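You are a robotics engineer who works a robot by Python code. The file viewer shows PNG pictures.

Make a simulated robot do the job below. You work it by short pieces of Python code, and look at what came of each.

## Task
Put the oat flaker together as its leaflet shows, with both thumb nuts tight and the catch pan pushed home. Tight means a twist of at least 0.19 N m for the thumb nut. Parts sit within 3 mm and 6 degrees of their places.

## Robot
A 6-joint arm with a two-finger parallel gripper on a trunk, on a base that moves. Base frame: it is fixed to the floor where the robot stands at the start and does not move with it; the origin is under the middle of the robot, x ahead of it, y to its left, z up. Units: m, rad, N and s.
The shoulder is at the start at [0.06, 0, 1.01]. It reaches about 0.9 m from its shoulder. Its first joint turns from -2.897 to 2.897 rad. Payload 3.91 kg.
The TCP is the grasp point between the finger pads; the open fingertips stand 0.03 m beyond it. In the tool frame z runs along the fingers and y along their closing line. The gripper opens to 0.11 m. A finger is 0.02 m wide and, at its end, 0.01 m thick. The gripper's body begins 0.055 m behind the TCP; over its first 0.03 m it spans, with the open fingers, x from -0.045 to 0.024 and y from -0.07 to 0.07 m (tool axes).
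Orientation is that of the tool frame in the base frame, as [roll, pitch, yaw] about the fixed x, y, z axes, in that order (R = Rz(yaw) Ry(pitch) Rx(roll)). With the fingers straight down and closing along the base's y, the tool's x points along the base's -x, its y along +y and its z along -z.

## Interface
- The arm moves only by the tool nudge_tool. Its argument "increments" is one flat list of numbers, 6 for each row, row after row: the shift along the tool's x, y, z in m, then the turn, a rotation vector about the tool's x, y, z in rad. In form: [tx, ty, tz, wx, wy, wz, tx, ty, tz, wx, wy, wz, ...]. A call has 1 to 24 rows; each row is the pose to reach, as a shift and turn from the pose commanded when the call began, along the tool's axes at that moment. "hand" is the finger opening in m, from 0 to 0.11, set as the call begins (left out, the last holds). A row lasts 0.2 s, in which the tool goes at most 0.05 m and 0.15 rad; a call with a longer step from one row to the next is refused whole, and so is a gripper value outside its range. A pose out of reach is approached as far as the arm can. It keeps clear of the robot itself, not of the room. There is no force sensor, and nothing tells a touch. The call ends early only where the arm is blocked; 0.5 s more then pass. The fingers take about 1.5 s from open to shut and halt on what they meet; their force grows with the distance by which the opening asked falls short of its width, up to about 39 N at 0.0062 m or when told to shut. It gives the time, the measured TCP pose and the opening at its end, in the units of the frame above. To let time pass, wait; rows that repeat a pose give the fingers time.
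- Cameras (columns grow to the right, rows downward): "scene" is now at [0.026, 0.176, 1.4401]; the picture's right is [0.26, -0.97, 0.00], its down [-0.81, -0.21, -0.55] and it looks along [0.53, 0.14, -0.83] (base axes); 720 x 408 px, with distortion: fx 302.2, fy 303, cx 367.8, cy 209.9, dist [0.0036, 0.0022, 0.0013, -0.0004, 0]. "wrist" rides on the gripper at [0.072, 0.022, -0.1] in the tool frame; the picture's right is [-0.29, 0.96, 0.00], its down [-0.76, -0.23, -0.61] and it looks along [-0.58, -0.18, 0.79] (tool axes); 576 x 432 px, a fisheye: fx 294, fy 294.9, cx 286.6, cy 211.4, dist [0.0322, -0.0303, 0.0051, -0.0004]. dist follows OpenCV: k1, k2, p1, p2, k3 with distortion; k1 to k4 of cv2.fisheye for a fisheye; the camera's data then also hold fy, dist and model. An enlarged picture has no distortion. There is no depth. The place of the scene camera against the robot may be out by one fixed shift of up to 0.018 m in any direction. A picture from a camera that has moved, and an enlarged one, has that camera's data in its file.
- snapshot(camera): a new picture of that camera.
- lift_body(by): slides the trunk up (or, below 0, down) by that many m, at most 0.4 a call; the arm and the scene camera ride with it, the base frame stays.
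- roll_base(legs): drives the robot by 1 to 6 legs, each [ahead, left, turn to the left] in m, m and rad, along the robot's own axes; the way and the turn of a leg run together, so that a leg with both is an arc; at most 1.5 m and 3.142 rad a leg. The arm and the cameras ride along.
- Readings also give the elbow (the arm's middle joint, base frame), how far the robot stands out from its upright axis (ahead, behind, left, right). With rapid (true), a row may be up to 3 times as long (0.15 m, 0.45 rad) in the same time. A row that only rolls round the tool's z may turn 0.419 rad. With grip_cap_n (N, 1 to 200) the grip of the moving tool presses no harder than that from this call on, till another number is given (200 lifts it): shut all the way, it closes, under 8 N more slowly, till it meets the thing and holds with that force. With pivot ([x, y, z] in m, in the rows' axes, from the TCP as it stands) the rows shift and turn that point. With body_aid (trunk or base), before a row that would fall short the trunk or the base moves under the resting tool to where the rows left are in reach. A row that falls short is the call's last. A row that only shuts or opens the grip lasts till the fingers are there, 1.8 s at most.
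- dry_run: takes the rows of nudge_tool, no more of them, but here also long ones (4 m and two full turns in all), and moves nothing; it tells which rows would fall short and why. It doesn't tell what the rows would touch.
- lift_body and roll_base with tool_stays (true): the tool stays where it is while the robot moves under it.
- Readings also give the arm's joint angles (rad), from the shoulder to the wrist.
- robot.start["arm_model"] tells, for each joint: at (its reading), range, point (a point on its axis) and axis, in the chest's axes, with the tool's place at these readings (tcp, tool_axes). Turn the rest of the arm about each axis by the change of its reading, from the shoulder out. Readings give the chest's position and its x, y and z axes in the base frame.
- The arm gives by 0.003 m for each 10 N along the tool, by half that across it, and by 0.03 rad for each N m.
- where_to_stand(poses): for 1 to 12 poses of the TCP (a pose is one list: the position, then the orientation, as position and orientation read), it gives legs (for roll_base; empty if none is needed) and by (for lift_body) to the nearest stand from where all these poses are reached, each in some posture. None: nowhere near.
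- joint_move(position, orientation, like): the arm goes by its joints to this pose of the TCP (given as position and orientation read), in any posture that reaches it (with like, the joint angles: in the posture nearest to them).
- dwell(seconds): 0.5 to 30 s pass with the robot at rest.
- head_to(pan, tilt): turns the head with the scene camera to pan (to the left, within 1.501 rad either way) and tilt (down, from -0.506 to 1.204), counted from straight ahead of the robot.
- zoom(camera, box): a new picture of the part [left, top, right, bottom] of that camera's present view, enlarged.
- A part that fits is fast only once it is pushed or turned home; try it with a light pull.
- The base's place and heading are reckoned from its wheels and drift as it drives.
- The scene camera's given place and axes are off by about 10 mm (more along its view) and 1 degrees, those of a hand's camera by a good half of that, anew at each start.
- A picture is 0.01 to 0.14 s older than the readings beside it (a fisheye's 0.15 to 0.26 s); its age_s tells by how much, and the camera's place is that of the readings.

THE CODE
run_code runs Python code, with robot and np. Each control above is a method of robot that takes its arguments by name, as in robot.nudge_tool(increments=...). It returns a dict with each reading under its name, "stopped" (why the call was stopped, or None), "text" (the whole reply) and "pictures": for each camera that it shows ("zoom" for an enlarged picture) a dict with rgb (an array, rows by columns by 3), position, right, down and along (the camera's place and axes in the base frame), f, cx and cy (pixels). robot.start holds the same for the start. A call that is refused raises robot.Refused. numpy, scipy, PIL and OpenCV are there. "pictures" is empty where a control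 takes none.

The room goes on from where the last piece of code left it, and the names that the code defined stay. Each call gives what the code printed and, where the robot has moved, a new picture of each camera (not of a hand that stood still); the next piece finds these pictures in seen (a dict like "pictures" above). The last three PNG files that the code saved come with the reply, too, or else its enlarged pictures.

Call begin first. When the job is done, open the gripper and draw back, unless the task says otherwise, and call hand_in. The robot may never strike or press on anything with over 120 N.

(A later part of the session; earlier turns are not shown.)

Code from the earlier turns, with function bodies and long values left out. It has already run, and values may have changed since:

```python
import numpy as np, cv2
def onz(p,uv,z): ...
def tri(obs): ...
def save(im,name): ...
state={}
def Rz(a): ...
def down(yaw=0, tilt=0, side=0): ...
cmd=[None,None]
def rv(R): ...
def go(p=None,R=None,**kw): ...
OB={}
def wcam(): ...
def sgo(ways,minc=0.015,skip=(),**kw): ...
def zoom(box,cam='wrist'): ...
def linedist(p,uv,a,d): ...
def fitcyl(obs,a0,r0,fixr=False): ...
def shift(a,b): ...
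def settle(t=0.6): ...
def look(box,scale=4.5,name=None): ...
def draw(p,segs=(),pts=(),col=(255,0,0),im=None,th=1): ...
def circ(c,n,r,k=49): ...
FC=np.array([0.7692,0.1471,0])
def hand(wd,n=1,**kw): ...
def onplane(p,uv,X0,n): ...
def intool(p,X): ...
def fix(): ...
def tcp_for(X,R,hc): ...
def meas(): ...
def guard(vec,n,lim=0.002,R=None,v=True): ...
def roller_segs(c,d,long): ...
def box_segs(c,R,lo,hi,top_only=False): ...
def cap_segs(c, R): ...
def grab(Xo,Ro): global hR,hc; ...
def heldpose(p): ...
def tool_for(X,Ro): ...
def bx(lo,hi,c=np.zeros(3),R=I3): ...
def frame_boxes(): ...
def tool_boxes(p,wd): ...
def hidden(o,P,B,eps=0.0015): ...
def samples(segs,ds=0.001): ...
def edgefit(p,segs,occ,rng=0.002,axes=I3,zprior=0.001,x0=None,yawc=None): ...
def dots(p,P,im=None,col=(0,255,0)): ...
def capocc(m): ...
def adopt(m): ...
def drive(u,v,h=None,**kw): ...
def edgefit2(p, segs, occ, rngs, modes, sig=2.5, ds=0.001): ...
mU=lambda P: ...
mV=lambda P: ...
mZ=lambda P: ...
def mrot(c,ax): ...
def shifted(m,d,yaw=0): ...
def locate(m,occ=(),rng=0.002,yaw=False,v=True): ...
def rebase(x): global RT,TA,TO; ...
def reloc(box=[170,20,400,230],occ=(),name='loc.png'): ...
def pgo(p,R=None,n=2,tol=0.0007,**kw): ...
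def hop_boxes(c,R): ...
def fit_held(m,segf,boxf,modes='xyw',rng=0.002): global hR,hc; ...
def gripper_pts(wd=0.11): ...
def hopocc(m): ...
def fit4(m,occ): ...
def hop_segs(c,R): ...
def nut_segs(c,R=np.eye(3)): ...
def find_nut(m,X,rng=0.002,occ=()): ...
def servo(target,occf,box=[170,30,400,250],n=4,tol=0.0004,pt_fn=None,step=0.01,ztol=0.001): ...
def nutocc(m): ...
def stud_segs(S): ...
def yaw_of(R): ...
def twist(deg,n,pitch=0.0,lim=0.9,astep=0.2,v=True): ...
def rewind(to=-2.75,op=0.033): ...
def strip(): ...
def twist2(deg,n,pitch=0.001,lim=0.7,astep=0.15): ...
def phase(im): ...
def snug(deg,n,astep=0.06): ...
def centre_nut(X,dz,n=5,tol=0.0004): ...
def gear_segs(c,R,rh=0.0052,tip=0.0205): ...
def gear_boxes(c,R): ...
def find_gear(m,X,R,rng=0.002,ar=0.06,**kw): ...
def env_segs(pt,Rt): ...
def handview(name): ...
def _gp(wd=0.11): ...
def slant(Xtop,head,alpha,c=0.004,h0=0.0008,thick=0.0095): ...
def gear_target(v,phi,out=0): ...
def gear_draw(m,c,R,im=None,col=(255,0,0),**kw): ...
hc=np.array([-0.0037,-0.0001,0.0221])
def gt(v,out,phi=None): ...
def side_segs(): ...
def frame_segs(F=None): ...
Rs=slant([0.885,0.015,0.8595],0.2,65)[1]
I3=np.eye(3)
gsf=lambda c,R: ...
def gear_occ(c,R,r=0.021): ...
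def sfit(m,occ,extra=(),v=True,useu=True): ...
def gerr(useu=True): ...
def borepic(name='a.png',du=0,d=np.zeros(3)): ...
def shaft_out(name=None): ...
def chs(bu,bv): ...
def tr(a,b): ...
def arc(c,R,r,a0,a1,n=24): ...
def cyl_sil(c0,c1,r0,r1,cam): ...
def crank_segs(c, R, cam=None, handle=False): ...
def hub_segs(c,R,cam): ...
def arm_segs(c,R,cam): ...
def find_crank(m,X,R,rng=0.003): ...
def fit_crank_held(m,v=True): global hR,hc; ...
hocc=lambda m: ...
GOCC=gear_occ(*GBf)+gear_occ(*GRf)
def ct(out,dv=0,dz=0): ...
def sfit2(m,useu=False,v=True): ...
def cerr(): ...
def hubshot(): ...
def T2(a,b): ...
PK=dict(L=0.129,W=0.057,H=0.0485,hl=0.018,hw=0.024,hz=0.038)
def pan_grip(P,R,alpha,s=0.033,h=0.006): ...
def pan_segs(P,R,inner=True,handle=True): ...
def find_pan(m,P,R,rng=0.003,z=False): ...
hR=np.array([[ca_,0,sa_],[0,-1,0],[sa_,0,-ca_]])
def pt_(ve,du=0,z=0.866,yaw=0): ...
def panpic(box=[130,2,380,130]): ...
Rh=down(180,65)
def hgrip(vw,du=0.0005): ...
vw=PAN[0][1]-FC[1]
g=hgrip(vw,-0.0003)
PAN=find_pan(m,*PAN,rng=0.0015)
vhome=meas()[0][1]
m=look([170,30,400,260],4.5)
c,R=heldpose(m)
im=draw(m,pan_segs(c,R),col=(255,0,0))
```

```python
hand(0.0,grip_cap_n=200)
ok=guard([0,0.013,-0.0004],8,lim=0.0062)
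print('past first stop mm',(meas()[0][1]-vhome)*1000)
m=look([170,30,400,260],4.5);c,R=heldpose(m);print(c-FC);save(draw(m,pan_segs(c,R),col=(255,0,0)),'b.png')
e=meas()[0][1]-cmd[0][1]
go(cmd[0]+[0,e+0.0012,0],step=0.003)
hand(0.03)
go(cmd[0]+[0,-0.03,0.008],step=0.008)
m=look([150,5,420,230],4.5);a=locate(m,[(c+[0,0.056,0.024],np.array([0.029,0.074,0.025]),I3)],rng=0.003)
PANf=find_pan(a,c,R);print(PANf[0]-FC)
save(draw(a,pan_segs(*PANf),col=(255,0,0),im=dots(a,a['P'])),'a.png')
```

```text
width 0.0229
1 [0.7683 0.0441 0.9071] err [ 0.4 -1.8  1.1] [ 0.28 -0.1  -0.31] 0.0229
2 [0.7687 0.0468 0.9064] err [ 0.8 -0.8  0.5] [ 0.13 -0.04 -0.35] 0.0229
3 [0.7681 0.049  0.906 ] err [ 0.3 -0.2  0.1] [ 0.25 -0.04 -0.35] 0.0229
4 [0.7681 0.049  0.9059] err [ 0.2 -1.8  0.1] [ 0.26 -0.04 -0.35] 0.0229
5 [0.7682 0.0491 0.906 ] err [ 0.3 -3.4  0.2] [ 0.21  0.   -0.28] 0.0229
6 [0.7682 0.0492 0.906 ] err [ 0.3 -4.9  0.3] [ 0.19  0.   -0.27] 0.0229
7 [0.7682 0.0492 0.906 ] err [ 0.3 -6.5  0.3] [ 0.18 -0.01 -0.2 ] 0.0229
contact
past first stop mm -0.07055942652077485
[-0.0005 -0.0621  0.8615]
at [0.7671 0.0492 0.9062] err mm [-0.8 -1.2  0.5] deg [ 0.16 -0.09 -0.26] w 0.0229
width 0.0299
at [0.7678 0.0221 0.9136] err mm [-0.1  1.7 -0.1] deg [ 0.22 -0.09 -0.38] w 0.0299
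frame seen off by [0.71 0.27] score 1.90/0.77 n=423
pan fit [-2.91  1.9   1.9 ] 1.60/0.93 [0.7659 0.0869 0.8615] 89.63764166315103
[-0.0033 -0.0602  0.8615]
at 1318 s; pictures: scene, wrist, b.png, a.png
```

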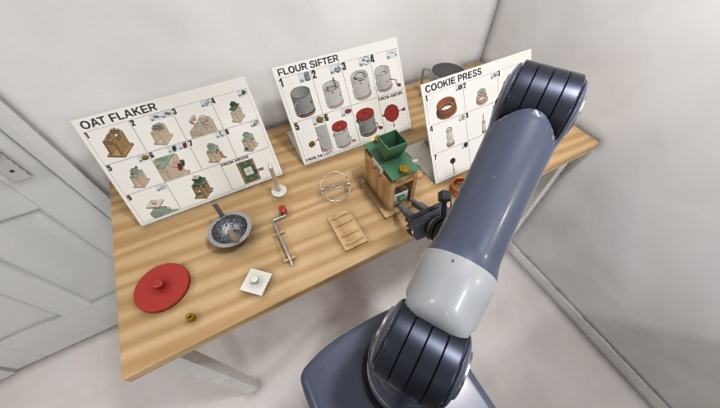

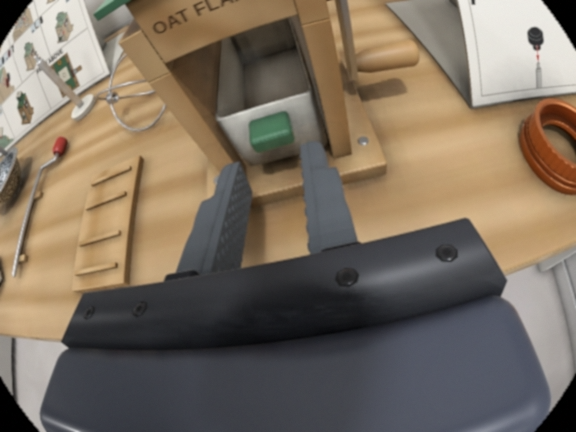

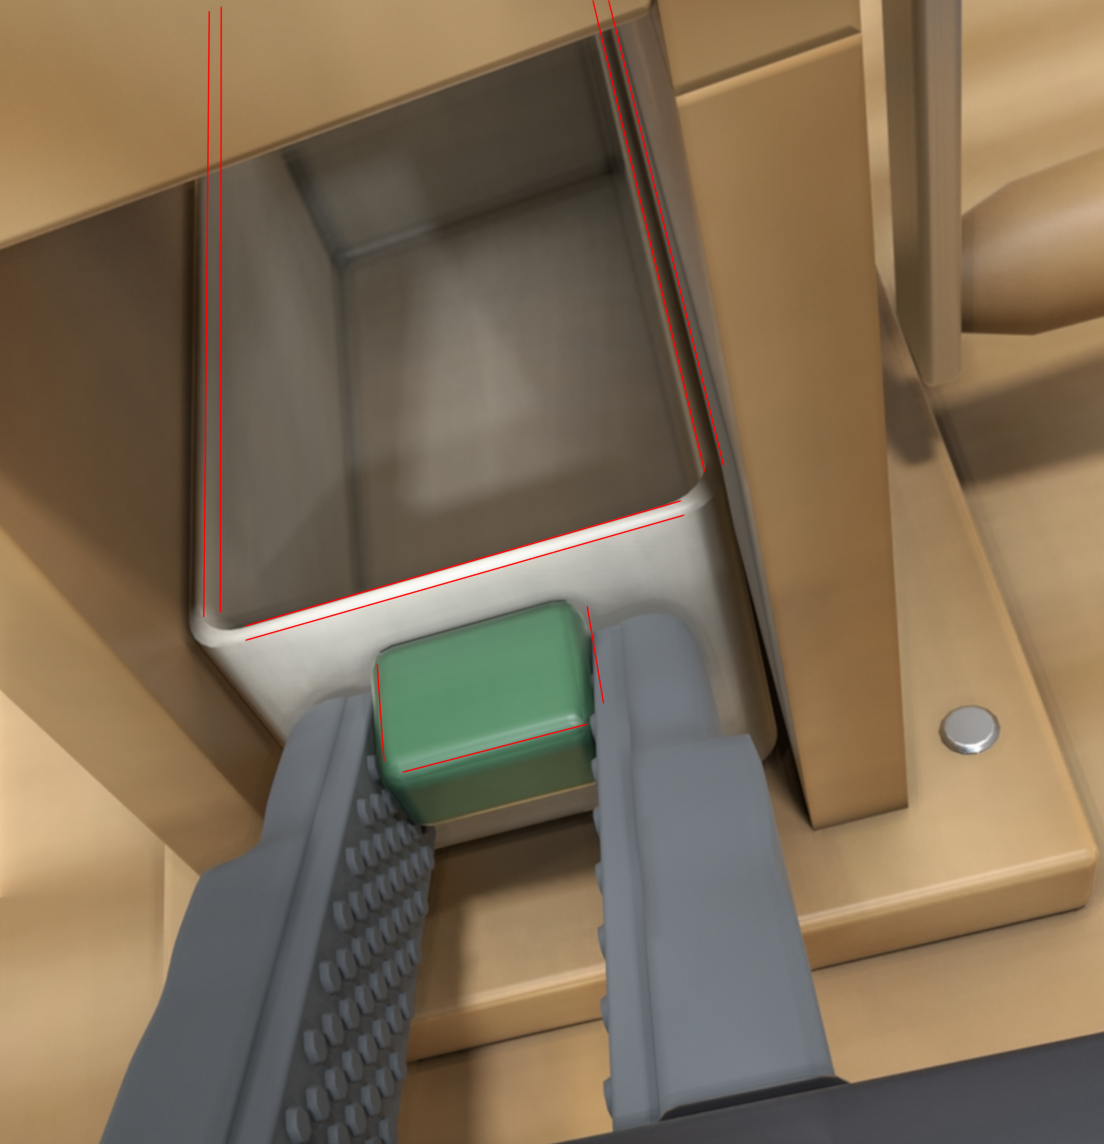

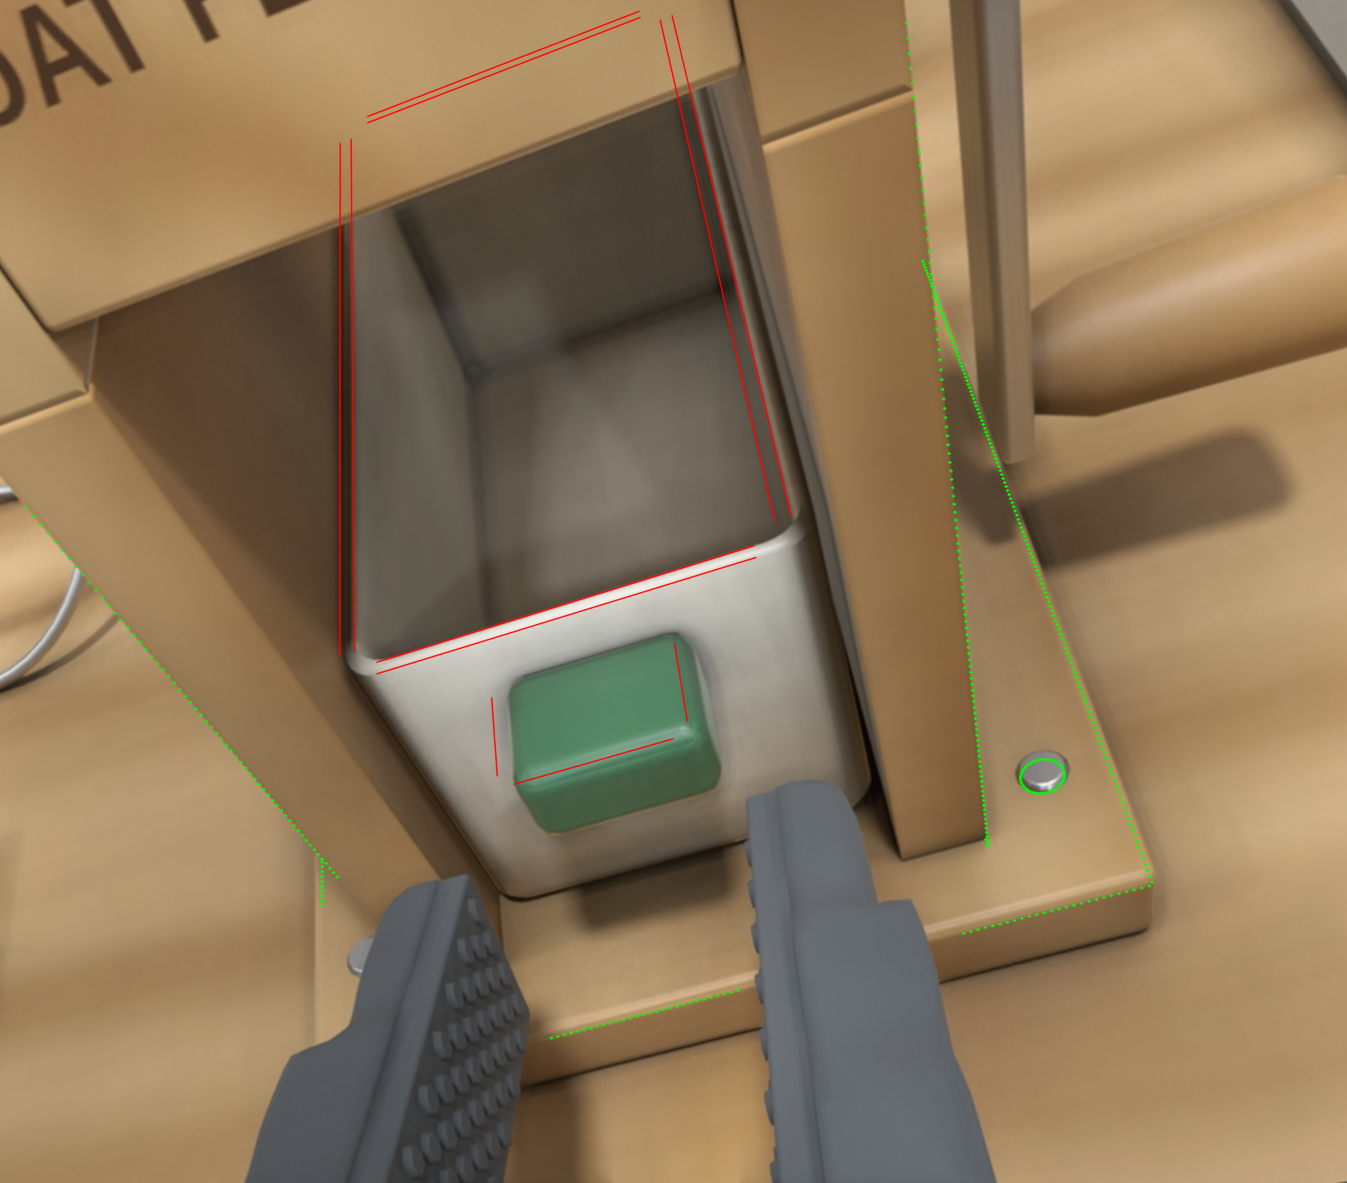

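```python
OB['pan']=(FC+[0,-0.005,0.886],np.array([0.029,0.075,0.024]),I3)
sgo([(cmd[0]+[0,-0.04,0.02],Rs),(np.array([0.80,-0.04,1.03]),down(180,35)),(np.array([0.82,-0.04,1.12]),down(-179)),(np.array([0.82,-0.04,1.12]),down(-90)),(np.array([0.82,-0.04,1.12]),down(0)),(np.array([0.55,0.0,1.12]),down(0))],minc=0.01)
sgo([(np.array([0.33,0.05,1.05]),down(0)),(np.array([0.32,0.05,0.97]),down(0))],hand=0.08)
l1=look([190,30,390,200],5.5,'a.png')
sgo([(np.array([0.32,0.07,0.95]),down(0,-30))])
l2=look([190,10,390,200],5.5,'b.png')
```

```text
clear 0.037 pan ikerr 0.0000 jmarg 0.50 [ 0.07  0.14  0.    1.9  -0.    1.1  -0.06]
at [0.5478 0.0002 1.1188] err mm [-2.2  0.2 -1.2] deg [ 0.17  0.09 -0.08] w 0.0299
clear 0.090 table ikerr 0.0000 jmarg 0.76 [-0.52  0.68  0.    1.71  0.    0.75  0.53]
at [0.3192 0.0511 0.9705] err mm [-0.8  1.1  0.5] deg [ 0.06  0.03 -0.14] w 0.0802
clear 0.069 table ikerr 0.0000 jmarg 0.71 [-0.64  0.7   0.    1.95 -1.38  0.31  1.95]
at [0.3195 0.071  0.9489] err mm [-0.5  1.  -1.1] deg [ 0.31 -0.18 -0.07] w 0.0802
at 1335 s; pictures: scene, wrist, a.png, b.png
```

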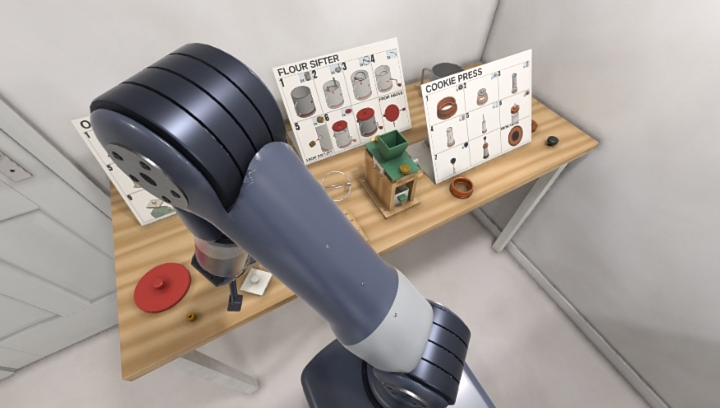

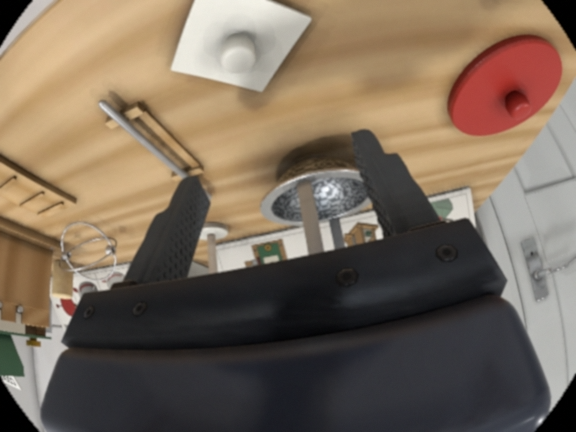

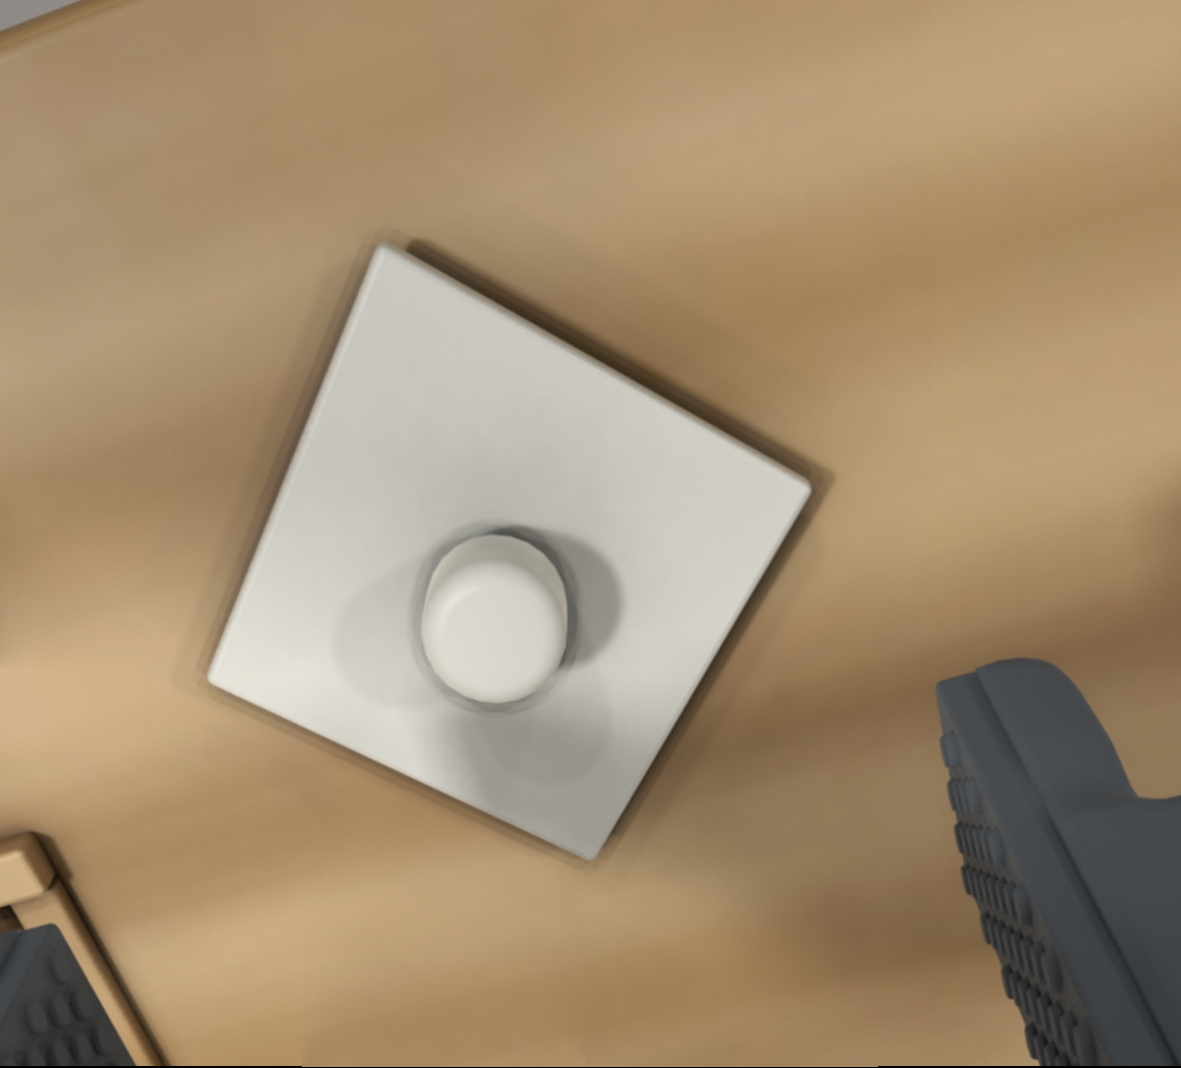

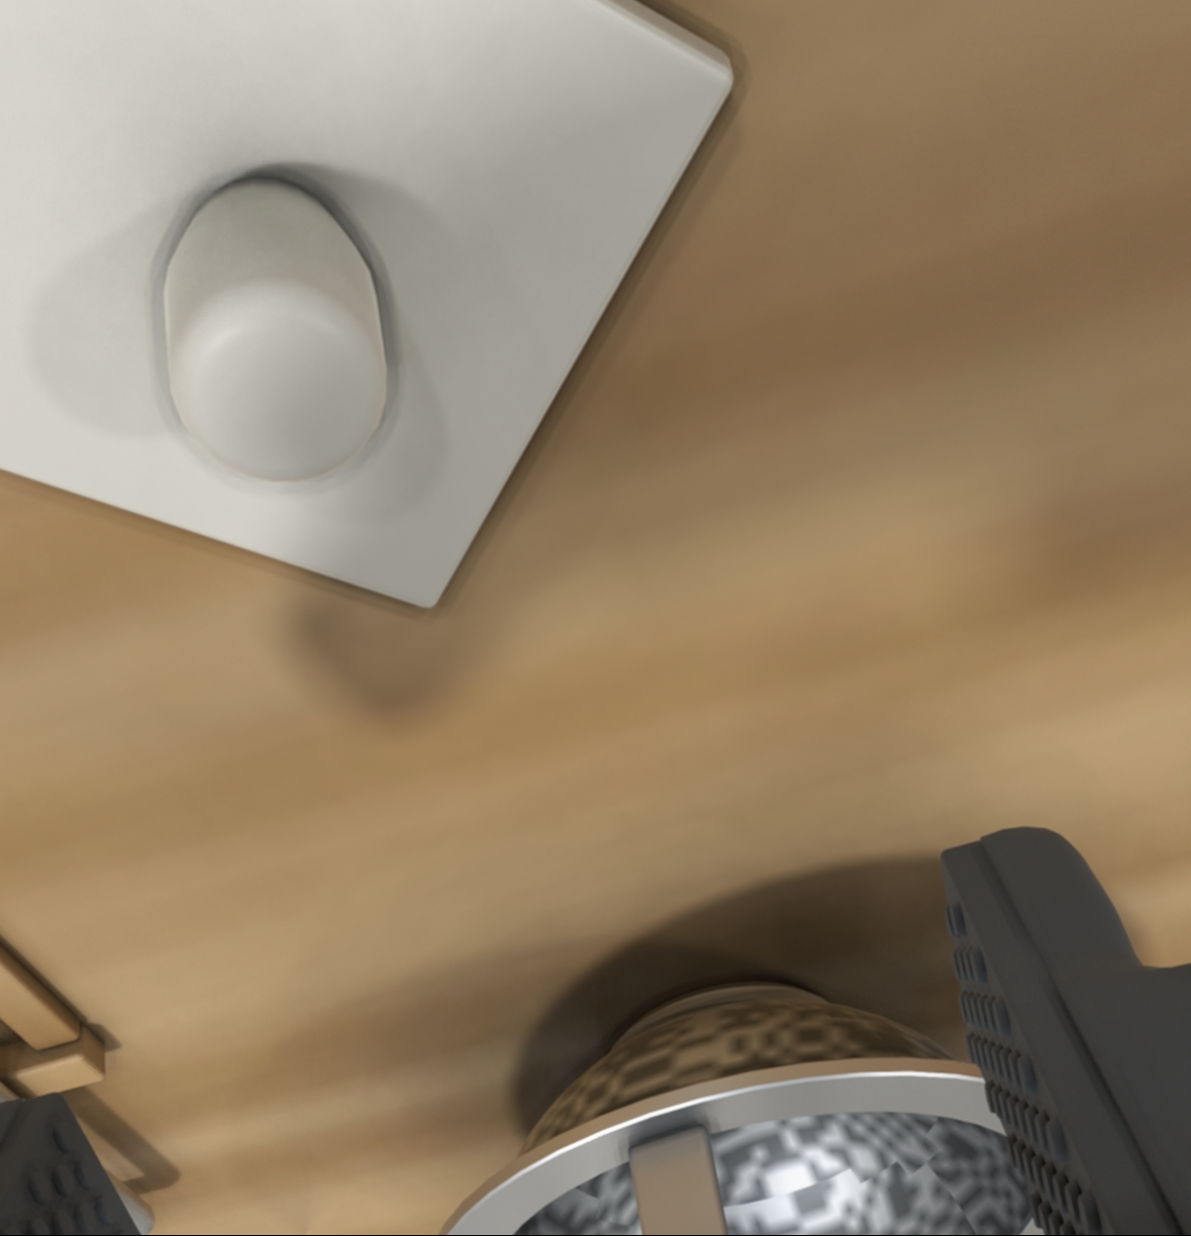

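```python
sgo([(np.array([0.32,0.05,0.97]),down(0)),(np.array([0.32,0.03,0.97]),down(-45)),(np.array([0.37,0.04,0.94]),down(-90,30))],minc=0.02)
l3=look([200,50,390,240],5.5,'a.png')
print(tri([(l1,[812,488]),(l2,[733,72])]),tri([(l1,[593,859]),(l2,[432,607])]))
```

```text
clear 0.059 table ikerr 0.0000 jmarg 0.73 [-0.15  0.74  0.    1.92  0.98  0.64  0.87]
at [0.3684 0.0418 0.9401] err mm [-1.6  1.8  0.1] deg [ 0.23 -0.03  0.11] w 0.0802
(array([0.2813, 0.0488, 0.8598]), [array([-1.2,  0.4]), array([ 1.8, -0.8])]) (array([0.322 , 0.0904, 0.8615]), [array([-1.2,  0.1]), array([ 1.5, -0.3])])
at 1340 s; pictures: scene, wrist, a.png
```

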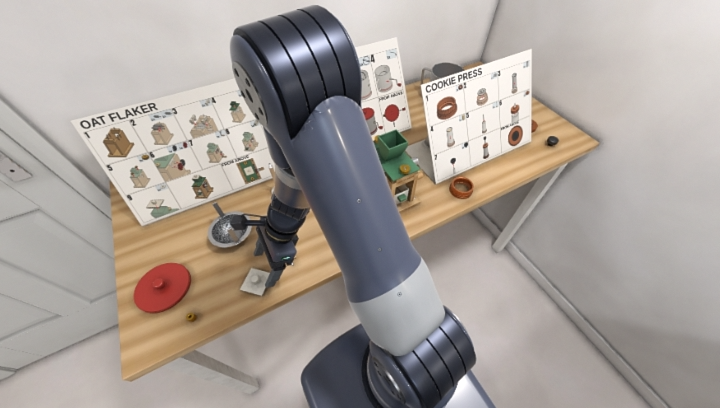

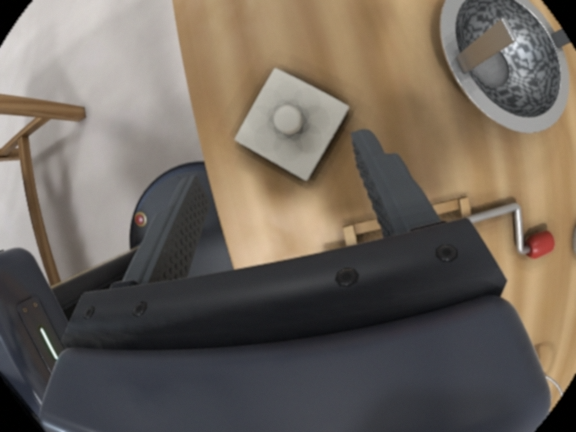

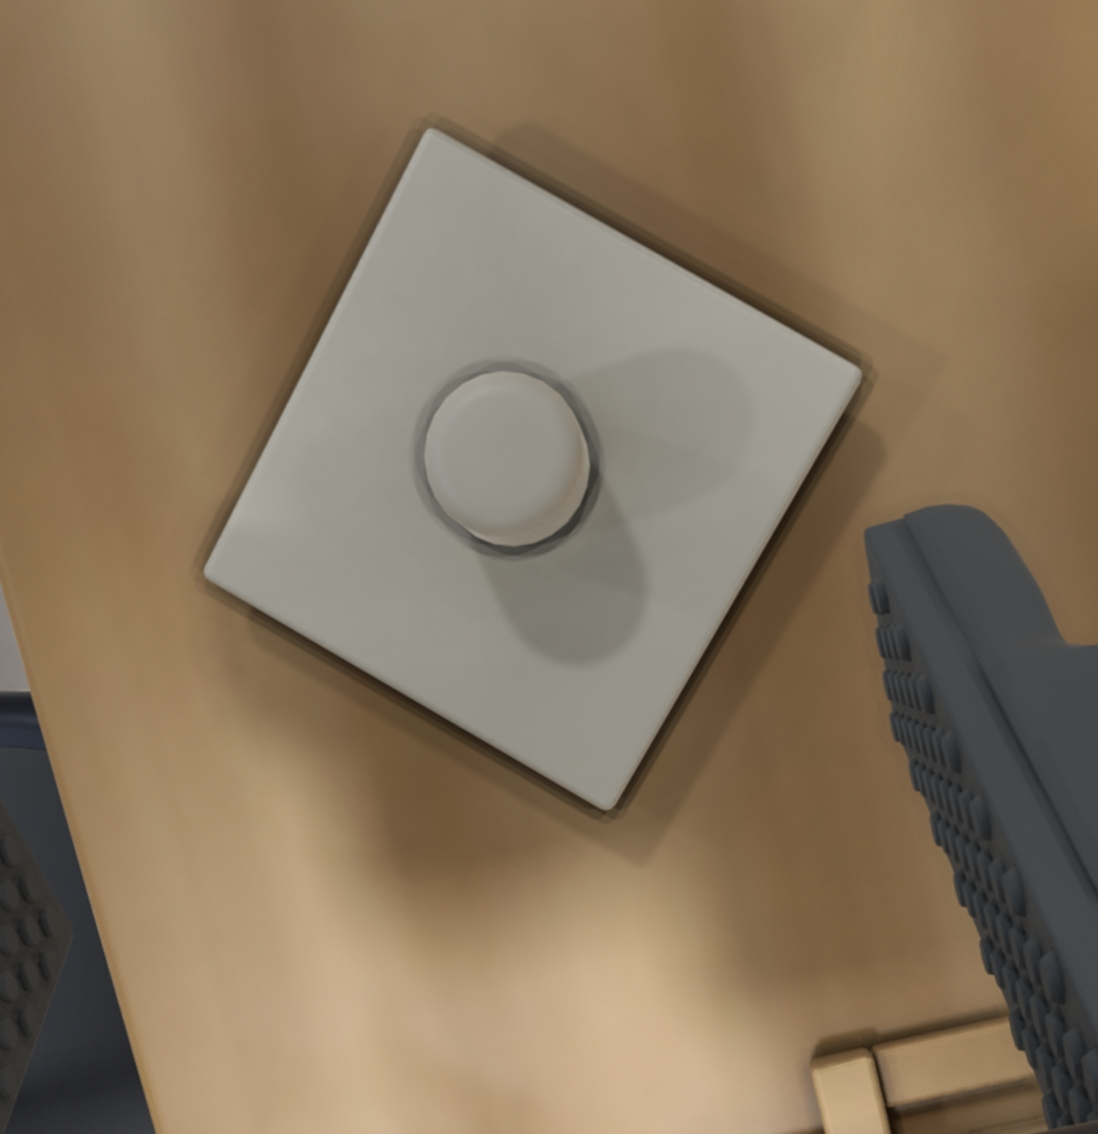

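```python
A=tri([(l1,[812,488]),(l2,[733,72]),(l3,[429,126])]);B=tri([(l1,[593,859]),(l2,[432,607]),(l3,[864,374])]);C=tri([(l1,[207,681]),(l3,[610,812])]);D=tri([(l1,[381,243]),(l3,[203,574])])
for x in(A,B,C,D): print(x)
K=tri([(l1,[494,632]),(l2,[279,385]),(l3,[504,452])]);print('knob',K)
for z_ in(0.858,0.860):
    Q=np.array([onz(l3,p,z_) for p in([429,126],[864,374],[610,812],[203,574])]);print(Q.mean(0),np.linalg.norm(Q-np.roll(Q,1,0),axis=1),np.degrees(np.arctan2(*(Q-np.roll(Q,1,0))[:,[1,0]].T))%90)
print('knob dia',np.linalg.norm(onz(l3,[425,452],0.872)-onz(l3,[590,460],0.872)))
z=zoom([230,258,280,305],'scene');save(z['rgb'],'a.png')
```

```text
(array([0.281 , 0.0494, 0.8589]), [array([1. , 2.3]), array([ 4.2, -1. ]), array([-1.3,  4.6])])
(array([0.3224, 0.0923, 0.859 ]), [array([-0.3,  3.9]), array([ 1.4, -3.3]), array([-2.3,  1.4])])
(array([0.3653, 0.0512, 0.8579]), [array([1.6, 0.5]), array([-0.7,  1.7])])
(array([0.3237, 0.008 , 0.8582]), [array([2.4, 1. ]), array([-0.8,  2.1])])
knob (array([0.3231, 0.0502, 0.8755]), [array([1.1, 4.7]), array([ 4.2, -3.6]), array([-3.1,  4.8])])
[0.3227 0.0504 0.858 ] [0.0599 0.0602 0.0597 0.0601] [46.172  45.8487 46.1094 45.996 ]
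[0.3231 0.0506 0.86  ] [0.0593 0.0596 0.0591 0.0595] [46.172  45.8487 46.1094 45.996 ]
knob dia 0.019090422769454655
at 1340 s; pictures: a.png
```

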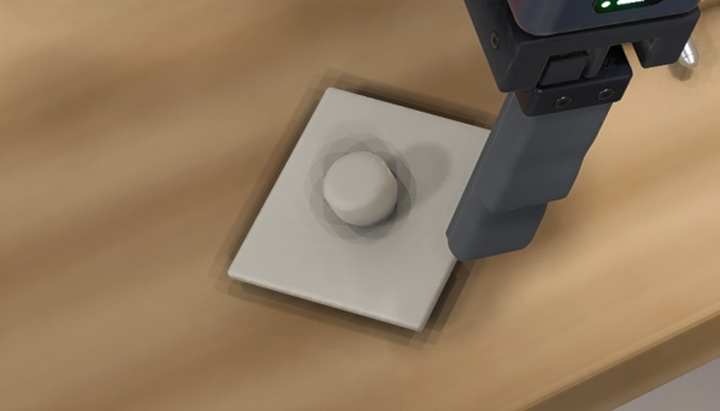

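```python
LH=0.0297
def lid_segs(c,R):
    P=np.array([[-1,-1],[1,-1],[1,1],[-1,1],[-1,-1]])*LH;P=np.c_[P,np.zeros(5)]@R.T+c
    return [np.array([P[i]+(P[i+1]-P[i])*0.03,P[i]+(P[i+1]-P[i])*0.97]) for i in range(4)]
def lid_occ(c,R): return [(c+R@[0,0,-0.004],np.array([0.0305,0.0305,0.005]),R),(c+R@[0,0,0.01],np.array([0.01,0.01,0.011]),R)]
def find_lid(m,X,R,rng=0.003):
    x,s_,bg,P=edgefit2(m,lid_segs(X,R),tool_boxes(m,state['gripper_width'])+lid_occ(X,R)[1:],[(rng,0.0004)]*2+[(0.03,0.006)],[mU,mV,mrot(X,[0,0,1.])],ds=0.0007)
    print('lid fit',np.round(x*1000,2),'%.2f/%.2f'%(s_,bg));return X+[x[0],x[1],0],Rz(np.degrees(x[2]))@R
LID=(np.array([0.323,0.0504,0.859]),Rz(-44))
sgo([(np.array([0.34,0.045,0.96]),down(-60)),(LID[0]+[0,0,0.033+0.03],down(-44))],hand=0.034)
fix()
LB=[190,60,380,250]
m=look(LB,5);LID=find_lid(m,*LID);print(LID[0],np.degrees(rv(LID[1])))
save(draw(m,lid_segs(*LID)+[circ(LID[0]+[0,0,0.016],[0,0,1],0.0095)],col=(255,0,0)),'a.png')
```

```text
clear 0.042 table ikerr 0.0000 jmarg 0.75 [-0.52  0.8   0.    1.72  0.    0.63  1.29]
at [0.3217 0.0517 0.9221] err mm [-1.3  1.3  0.1] deg [ 0.27 -0.05  0.26] w 0.0336
lid fit [ 0.2   0.93 11.71] 2.33/0.75
[0.3232 0.0513 0.859 ] [  0.       0.     -43.3292]
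at 1344 s; pictures: scene, wrist, a.png
```

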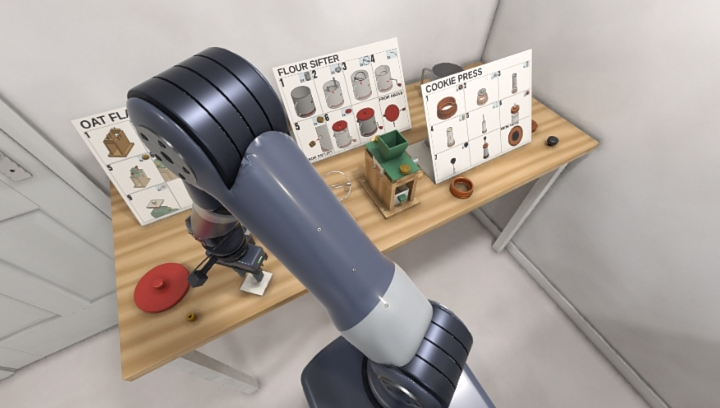

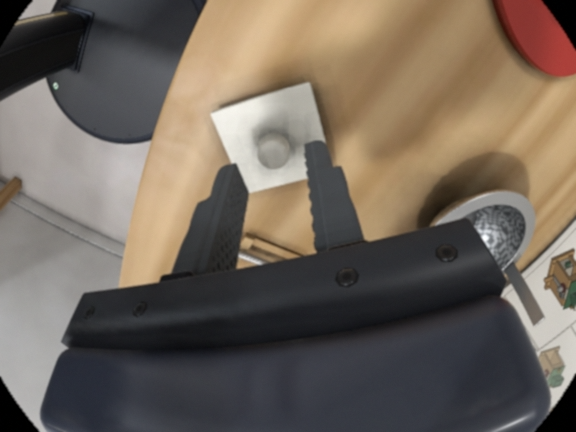

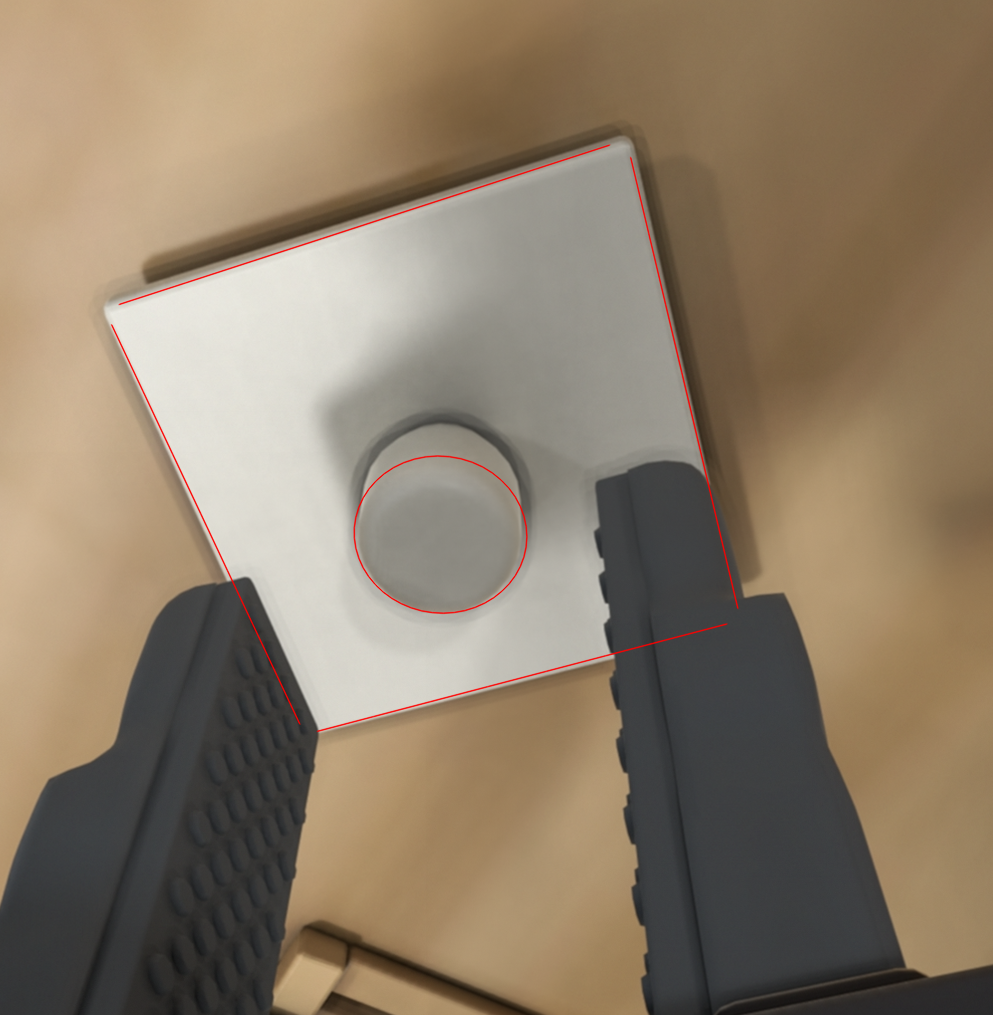

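```python
LH=0.0299
yw=np.degrees(rv(LID[1]))[2]
go(LID[0]+[0,0,0.034],down(yw),step=0.008)
m=look(LB,5);LID=find_lid(m,*LID);pt,Rt=m['tool'];print(LID[0],(LID[0]-pt)@Rt)
hand(0.0,grip_cap_n=25)
m=look(LB,5);LID=find_lid(m,*LID);grab(*LID)
go(cmd[0]+[0,0,0.04],step=0.012)
m=look(LB,5);fit_held(m,lid_segs,lambda c,R:lid_occ(c,R)[1:],'xyw')
save(draw(m,lid_segs(*heldpose(m)),col=(255,0,0)),'a.png')
```

```text
at [0.3229 0.0497 0.8935] err mm [-0.3 -1.6  0.5] deg [ 0.23 -0.09 -0.12] w 0.0336
lid fit [-0.17 -0.92 -6.36] 2.60/0.73
[0.323  0.0504 0.859 ] [0.0003 0.0006 0.0338]
width 0.0165
lid fit [ 0.57 -0.65 -2.2 ] 2.30/0.74
held at [-0.0006 -0.0001  0.0344] [-0.2281  0.2537  0.265 ]
at [0.3245 0.0503 0.9324] err mm [ 1.6  0.9 -1. ] deg [ 0.04  0.07 -0.01] w 0.0165
held fit xyw [-0.71  0.08 10.68] score 1.76/0.73 hc [-0.0013 -0.      0.0344]
at 1351 s; pictures: scene, wrist, a.png
```

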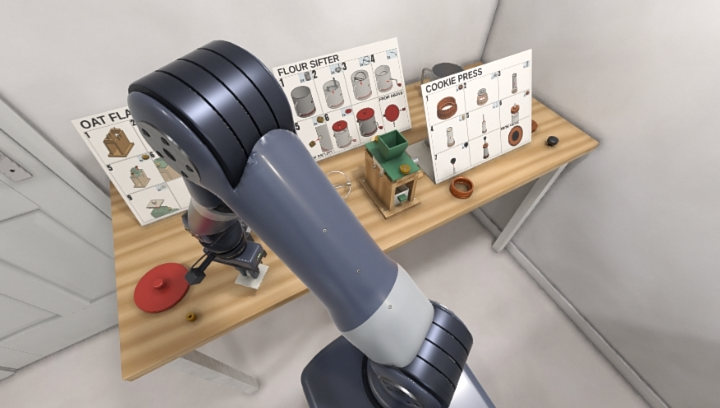

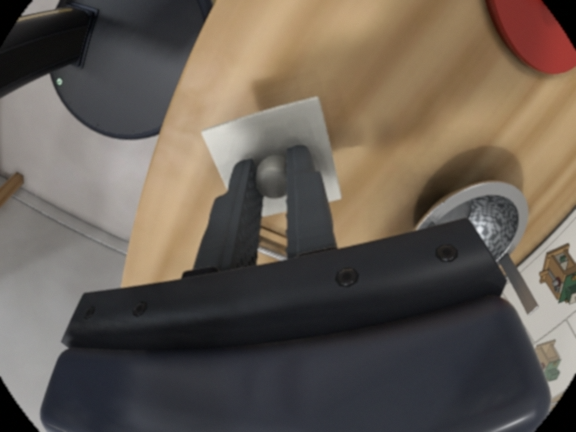

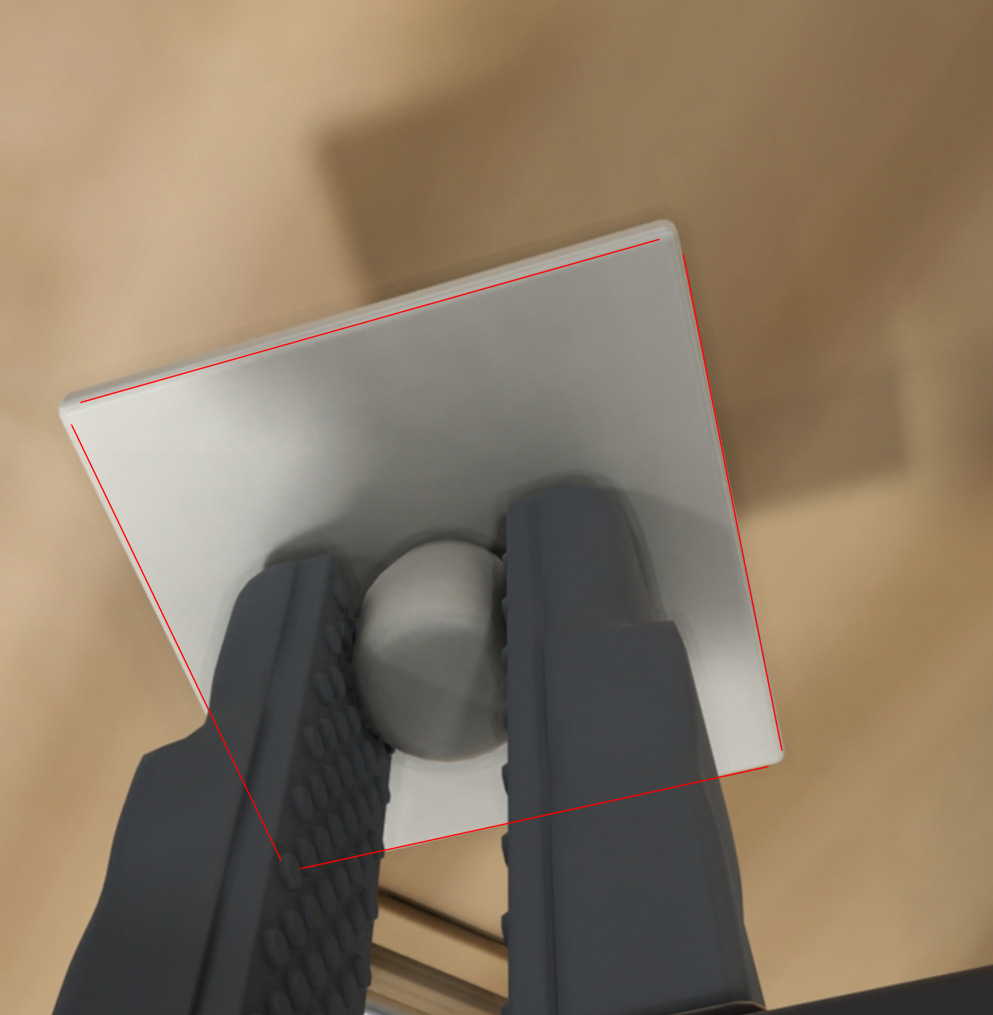

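```python
hR=hR@Rz(-0.3)
pts=np.array([[x,y,-0.009,0] for x in(-0.03,0,0.03) for y in(-0.03,0,0.03)]);HELDP=np.c_[pts[:,:3]@hR.T+hc,pts[:,3]]
LT=FC+[0,0,1.067]
pL,RL=tool_for(LT,I3)
sgo([(np.array([0.33,0.04,1.08]),cmd[1]),(np.array([0.55,0.05,1.16]),RL),(pL+[0,0,0.06],RL)],minc=0.02)
sgo([(pL+[0,0,0.016],RL)],minc=0.004,step=0.012)
fix()
m=servo(LT+[0,0,0.015],lambda m:lid_occ(*heldpose(m))+GOCC,box=[170,20,400,250],n=4,tol=0.0004)
b=locate(m,lid_occ(*heldpose(m))+GOCC,yaw=True);print(np.degrees(rv(heldpose(b)[1])))
save(draw(m,lid_segs(*heldpose(m)),col=(255,0,0),im=dots(m,m['P'])),'a.png')
```

```text
clear 0.055 hopper ikerr 0.0000 jmarg 0.62 [ 0.5   0.62  0.    1.13 -0.    1.39 -0.51]
at [0.7725 0.1493 1.1578] err mm [ 3.4  3.7 -3.6] deg [-0.2   0.32 -0.11] w 0.0165
clear 0.011 hopper ikerr 0.0000 jmarg 0.68 [ 0.5   0.65  0.    1.21 -0.    1.27 -0.51]
at [0.7719 0.1487 1.1143] err mm [ 2.8  3.  -3.1] deg [-0.2   0.32 -0.11] w 0.0165
servo err [ 3.4   2.09 -2.42] fit [-1.4   0.38]
servo err [ 0.17  0.26 -0.39] fit [-0.7   1.66]
frame seen off by [-0.09 -0.07  1.62] score 1.92/0.96 n=462
[-0.2364  0.285  -0.1922]
at 1359 s; pictures: scene, wrist, a.png
```

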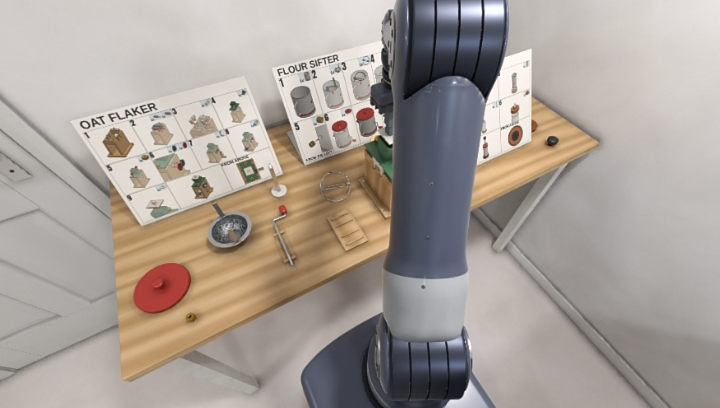

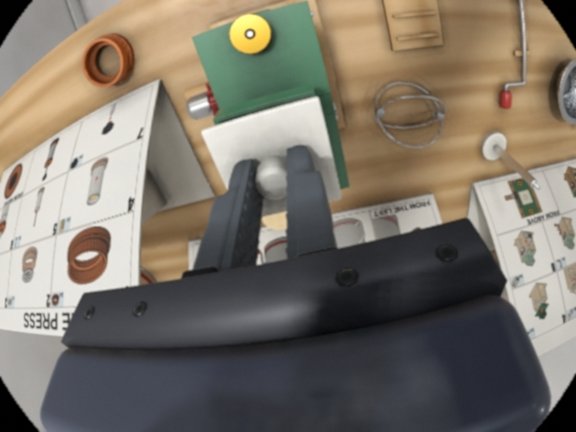

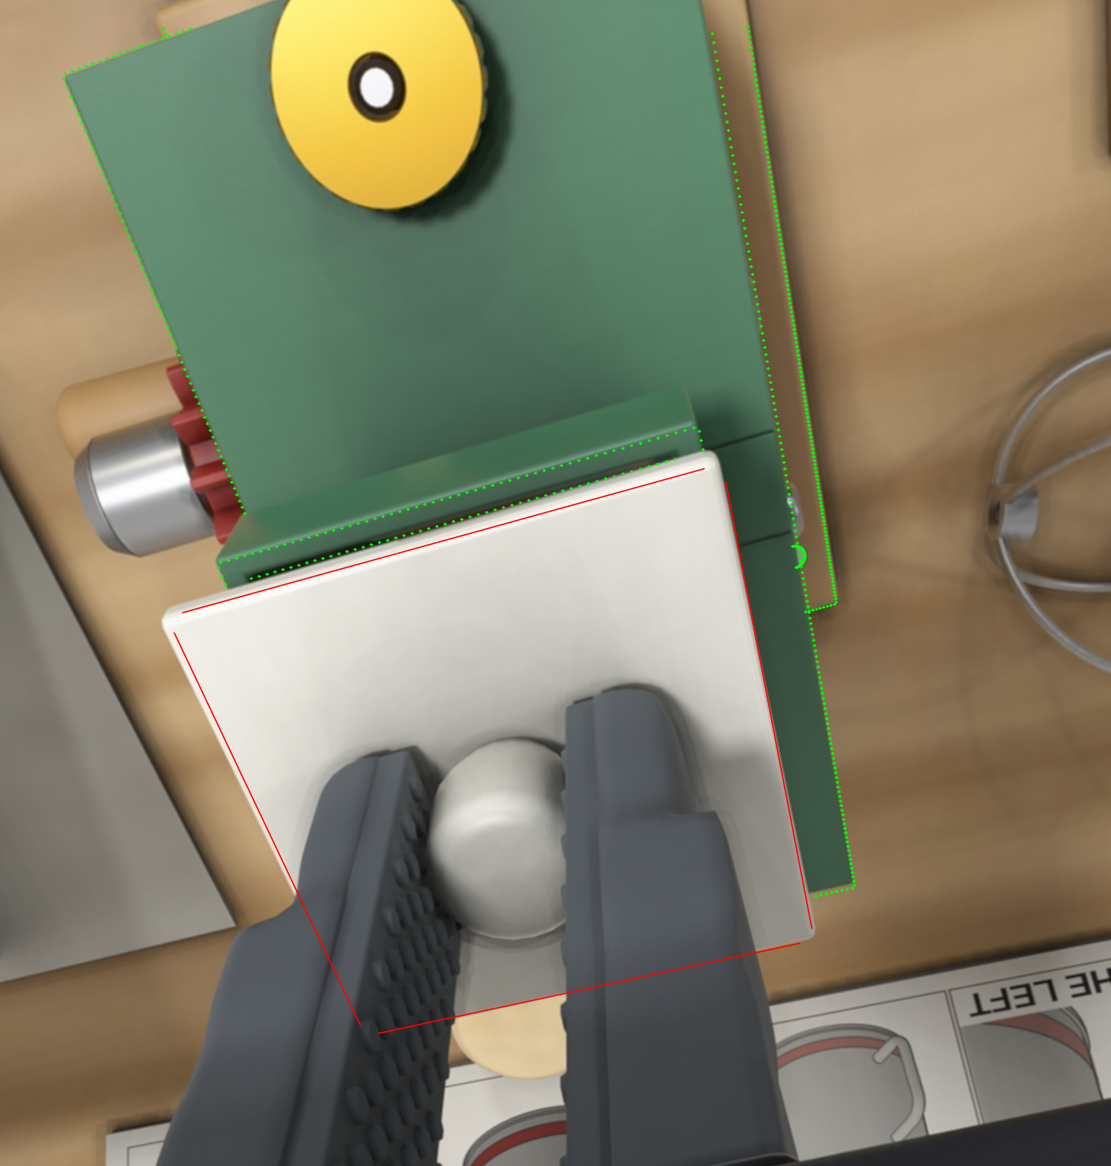

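```python
m=look([170,20,400,250],4.5);m=locate(m,lid_occ(*heldpose(m))+GOCC);print(heldpose(m)[0]-FC)
ok=guard([0,0,-0.006],3,lim=0.0025)
m=look([170,20,400,250],4.5);m=locate(m,lid_occ(*heldpose(m))+GOCC);print(heldpose(m)[0]-FC)
ok=guard([0,0,-0.015],12,lim=0.0028)
m=look([170,20,400,250],4.5);m=locate(m,lid_occ(*heldpose(m))+GOCC);print(heldpose(m)[0]-FC,np.degrees(rv(heldpose(m)[1])))
save(draw(m,lid_segs(*heldpose(m)),col=(255,0,0),im=dots(m,m['P'])),'a.png')
```

```text
frame seen off by [-0.71  1.66] score 1.93/0.98 n=509
[0.0002 0.0003 1.0816]
1 [0.7682 0.1463 1.1147] err [-1.2  0.2  0.7] [-0.03 -0.01  0.01] 0.0165
2 [0.7671 0.1464 1.1128] err [-2.3  0.4  0.7] [-0.06 -0.01  0.  ] 0.0165
3 [0.7674 0.1471 1.1114] err [-2.   1.1  1.4] [-0.   -0.01 -0.01] 0.0165
frame seen off by [-0.36  1.38] score 1.99/0.91 n=461
[-0.0014 -0.      1.0771]
1 [0.7663 0.147  1.1095] err [-3.1  1.   0.8] [-0.   -0.04  0.02] 0.0165
2 [0.7674 0.1471 1.1086] err [-2.  1.  1.] [ 0.02 -0.02  0.01] 0.0165
3 [0.7675 0.1468 1.1068] err [-1.9  0.7  0.6] [-0.02 -0.01 -0.01] 0.0165
4 [0.7669 0.1468 1.1056] err [-2.5  0.7  0.5] [-0.04  0.02 -0.02] 0.0165
5 [0.7668 0.1464 1.1051] err [-2.7  0.4  1.3] [-0.04  0.   -0.02] 0.0165
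6 [0.768  0.1466 1.1046] err [-1.4  0.5  2.1] [-0.04  0.01 -0.02] 0.0165
7 [0.7688 0.1472 1.1039] err [-0.6  1.1  2.6] [ 0.05 -0.02 -0.11] 0.0165
8 [0.7684 0.1464 1.1018] err [-1.   0.4  1.7] [ 0.05 -0.13 -0.06] 0.0165
9 [0.7678 0.1479 1.1001] err [-1.6  1.8  1.4] [ 0.01 -0.15 -0.19] 0.0165
10 [0.7677 0.1471 1.0997] err [-1.7  1.   2.2] [ 0.08 -0.14 -0.17] 0.0165
11 [0.7677 0.147  1.0997] err [-1.7  1.   3.4] [ 0.09 -0.13 -0.08] 0.0165
contact
frame seen off by [-0.95 -0.7 ] score 1.90/0.91 n=456
[-0.0005  0.002   1.0653] [-0.1472  0.1515 -0.1788]
at 1374 s; pictures: scene, wrist, a.png
```

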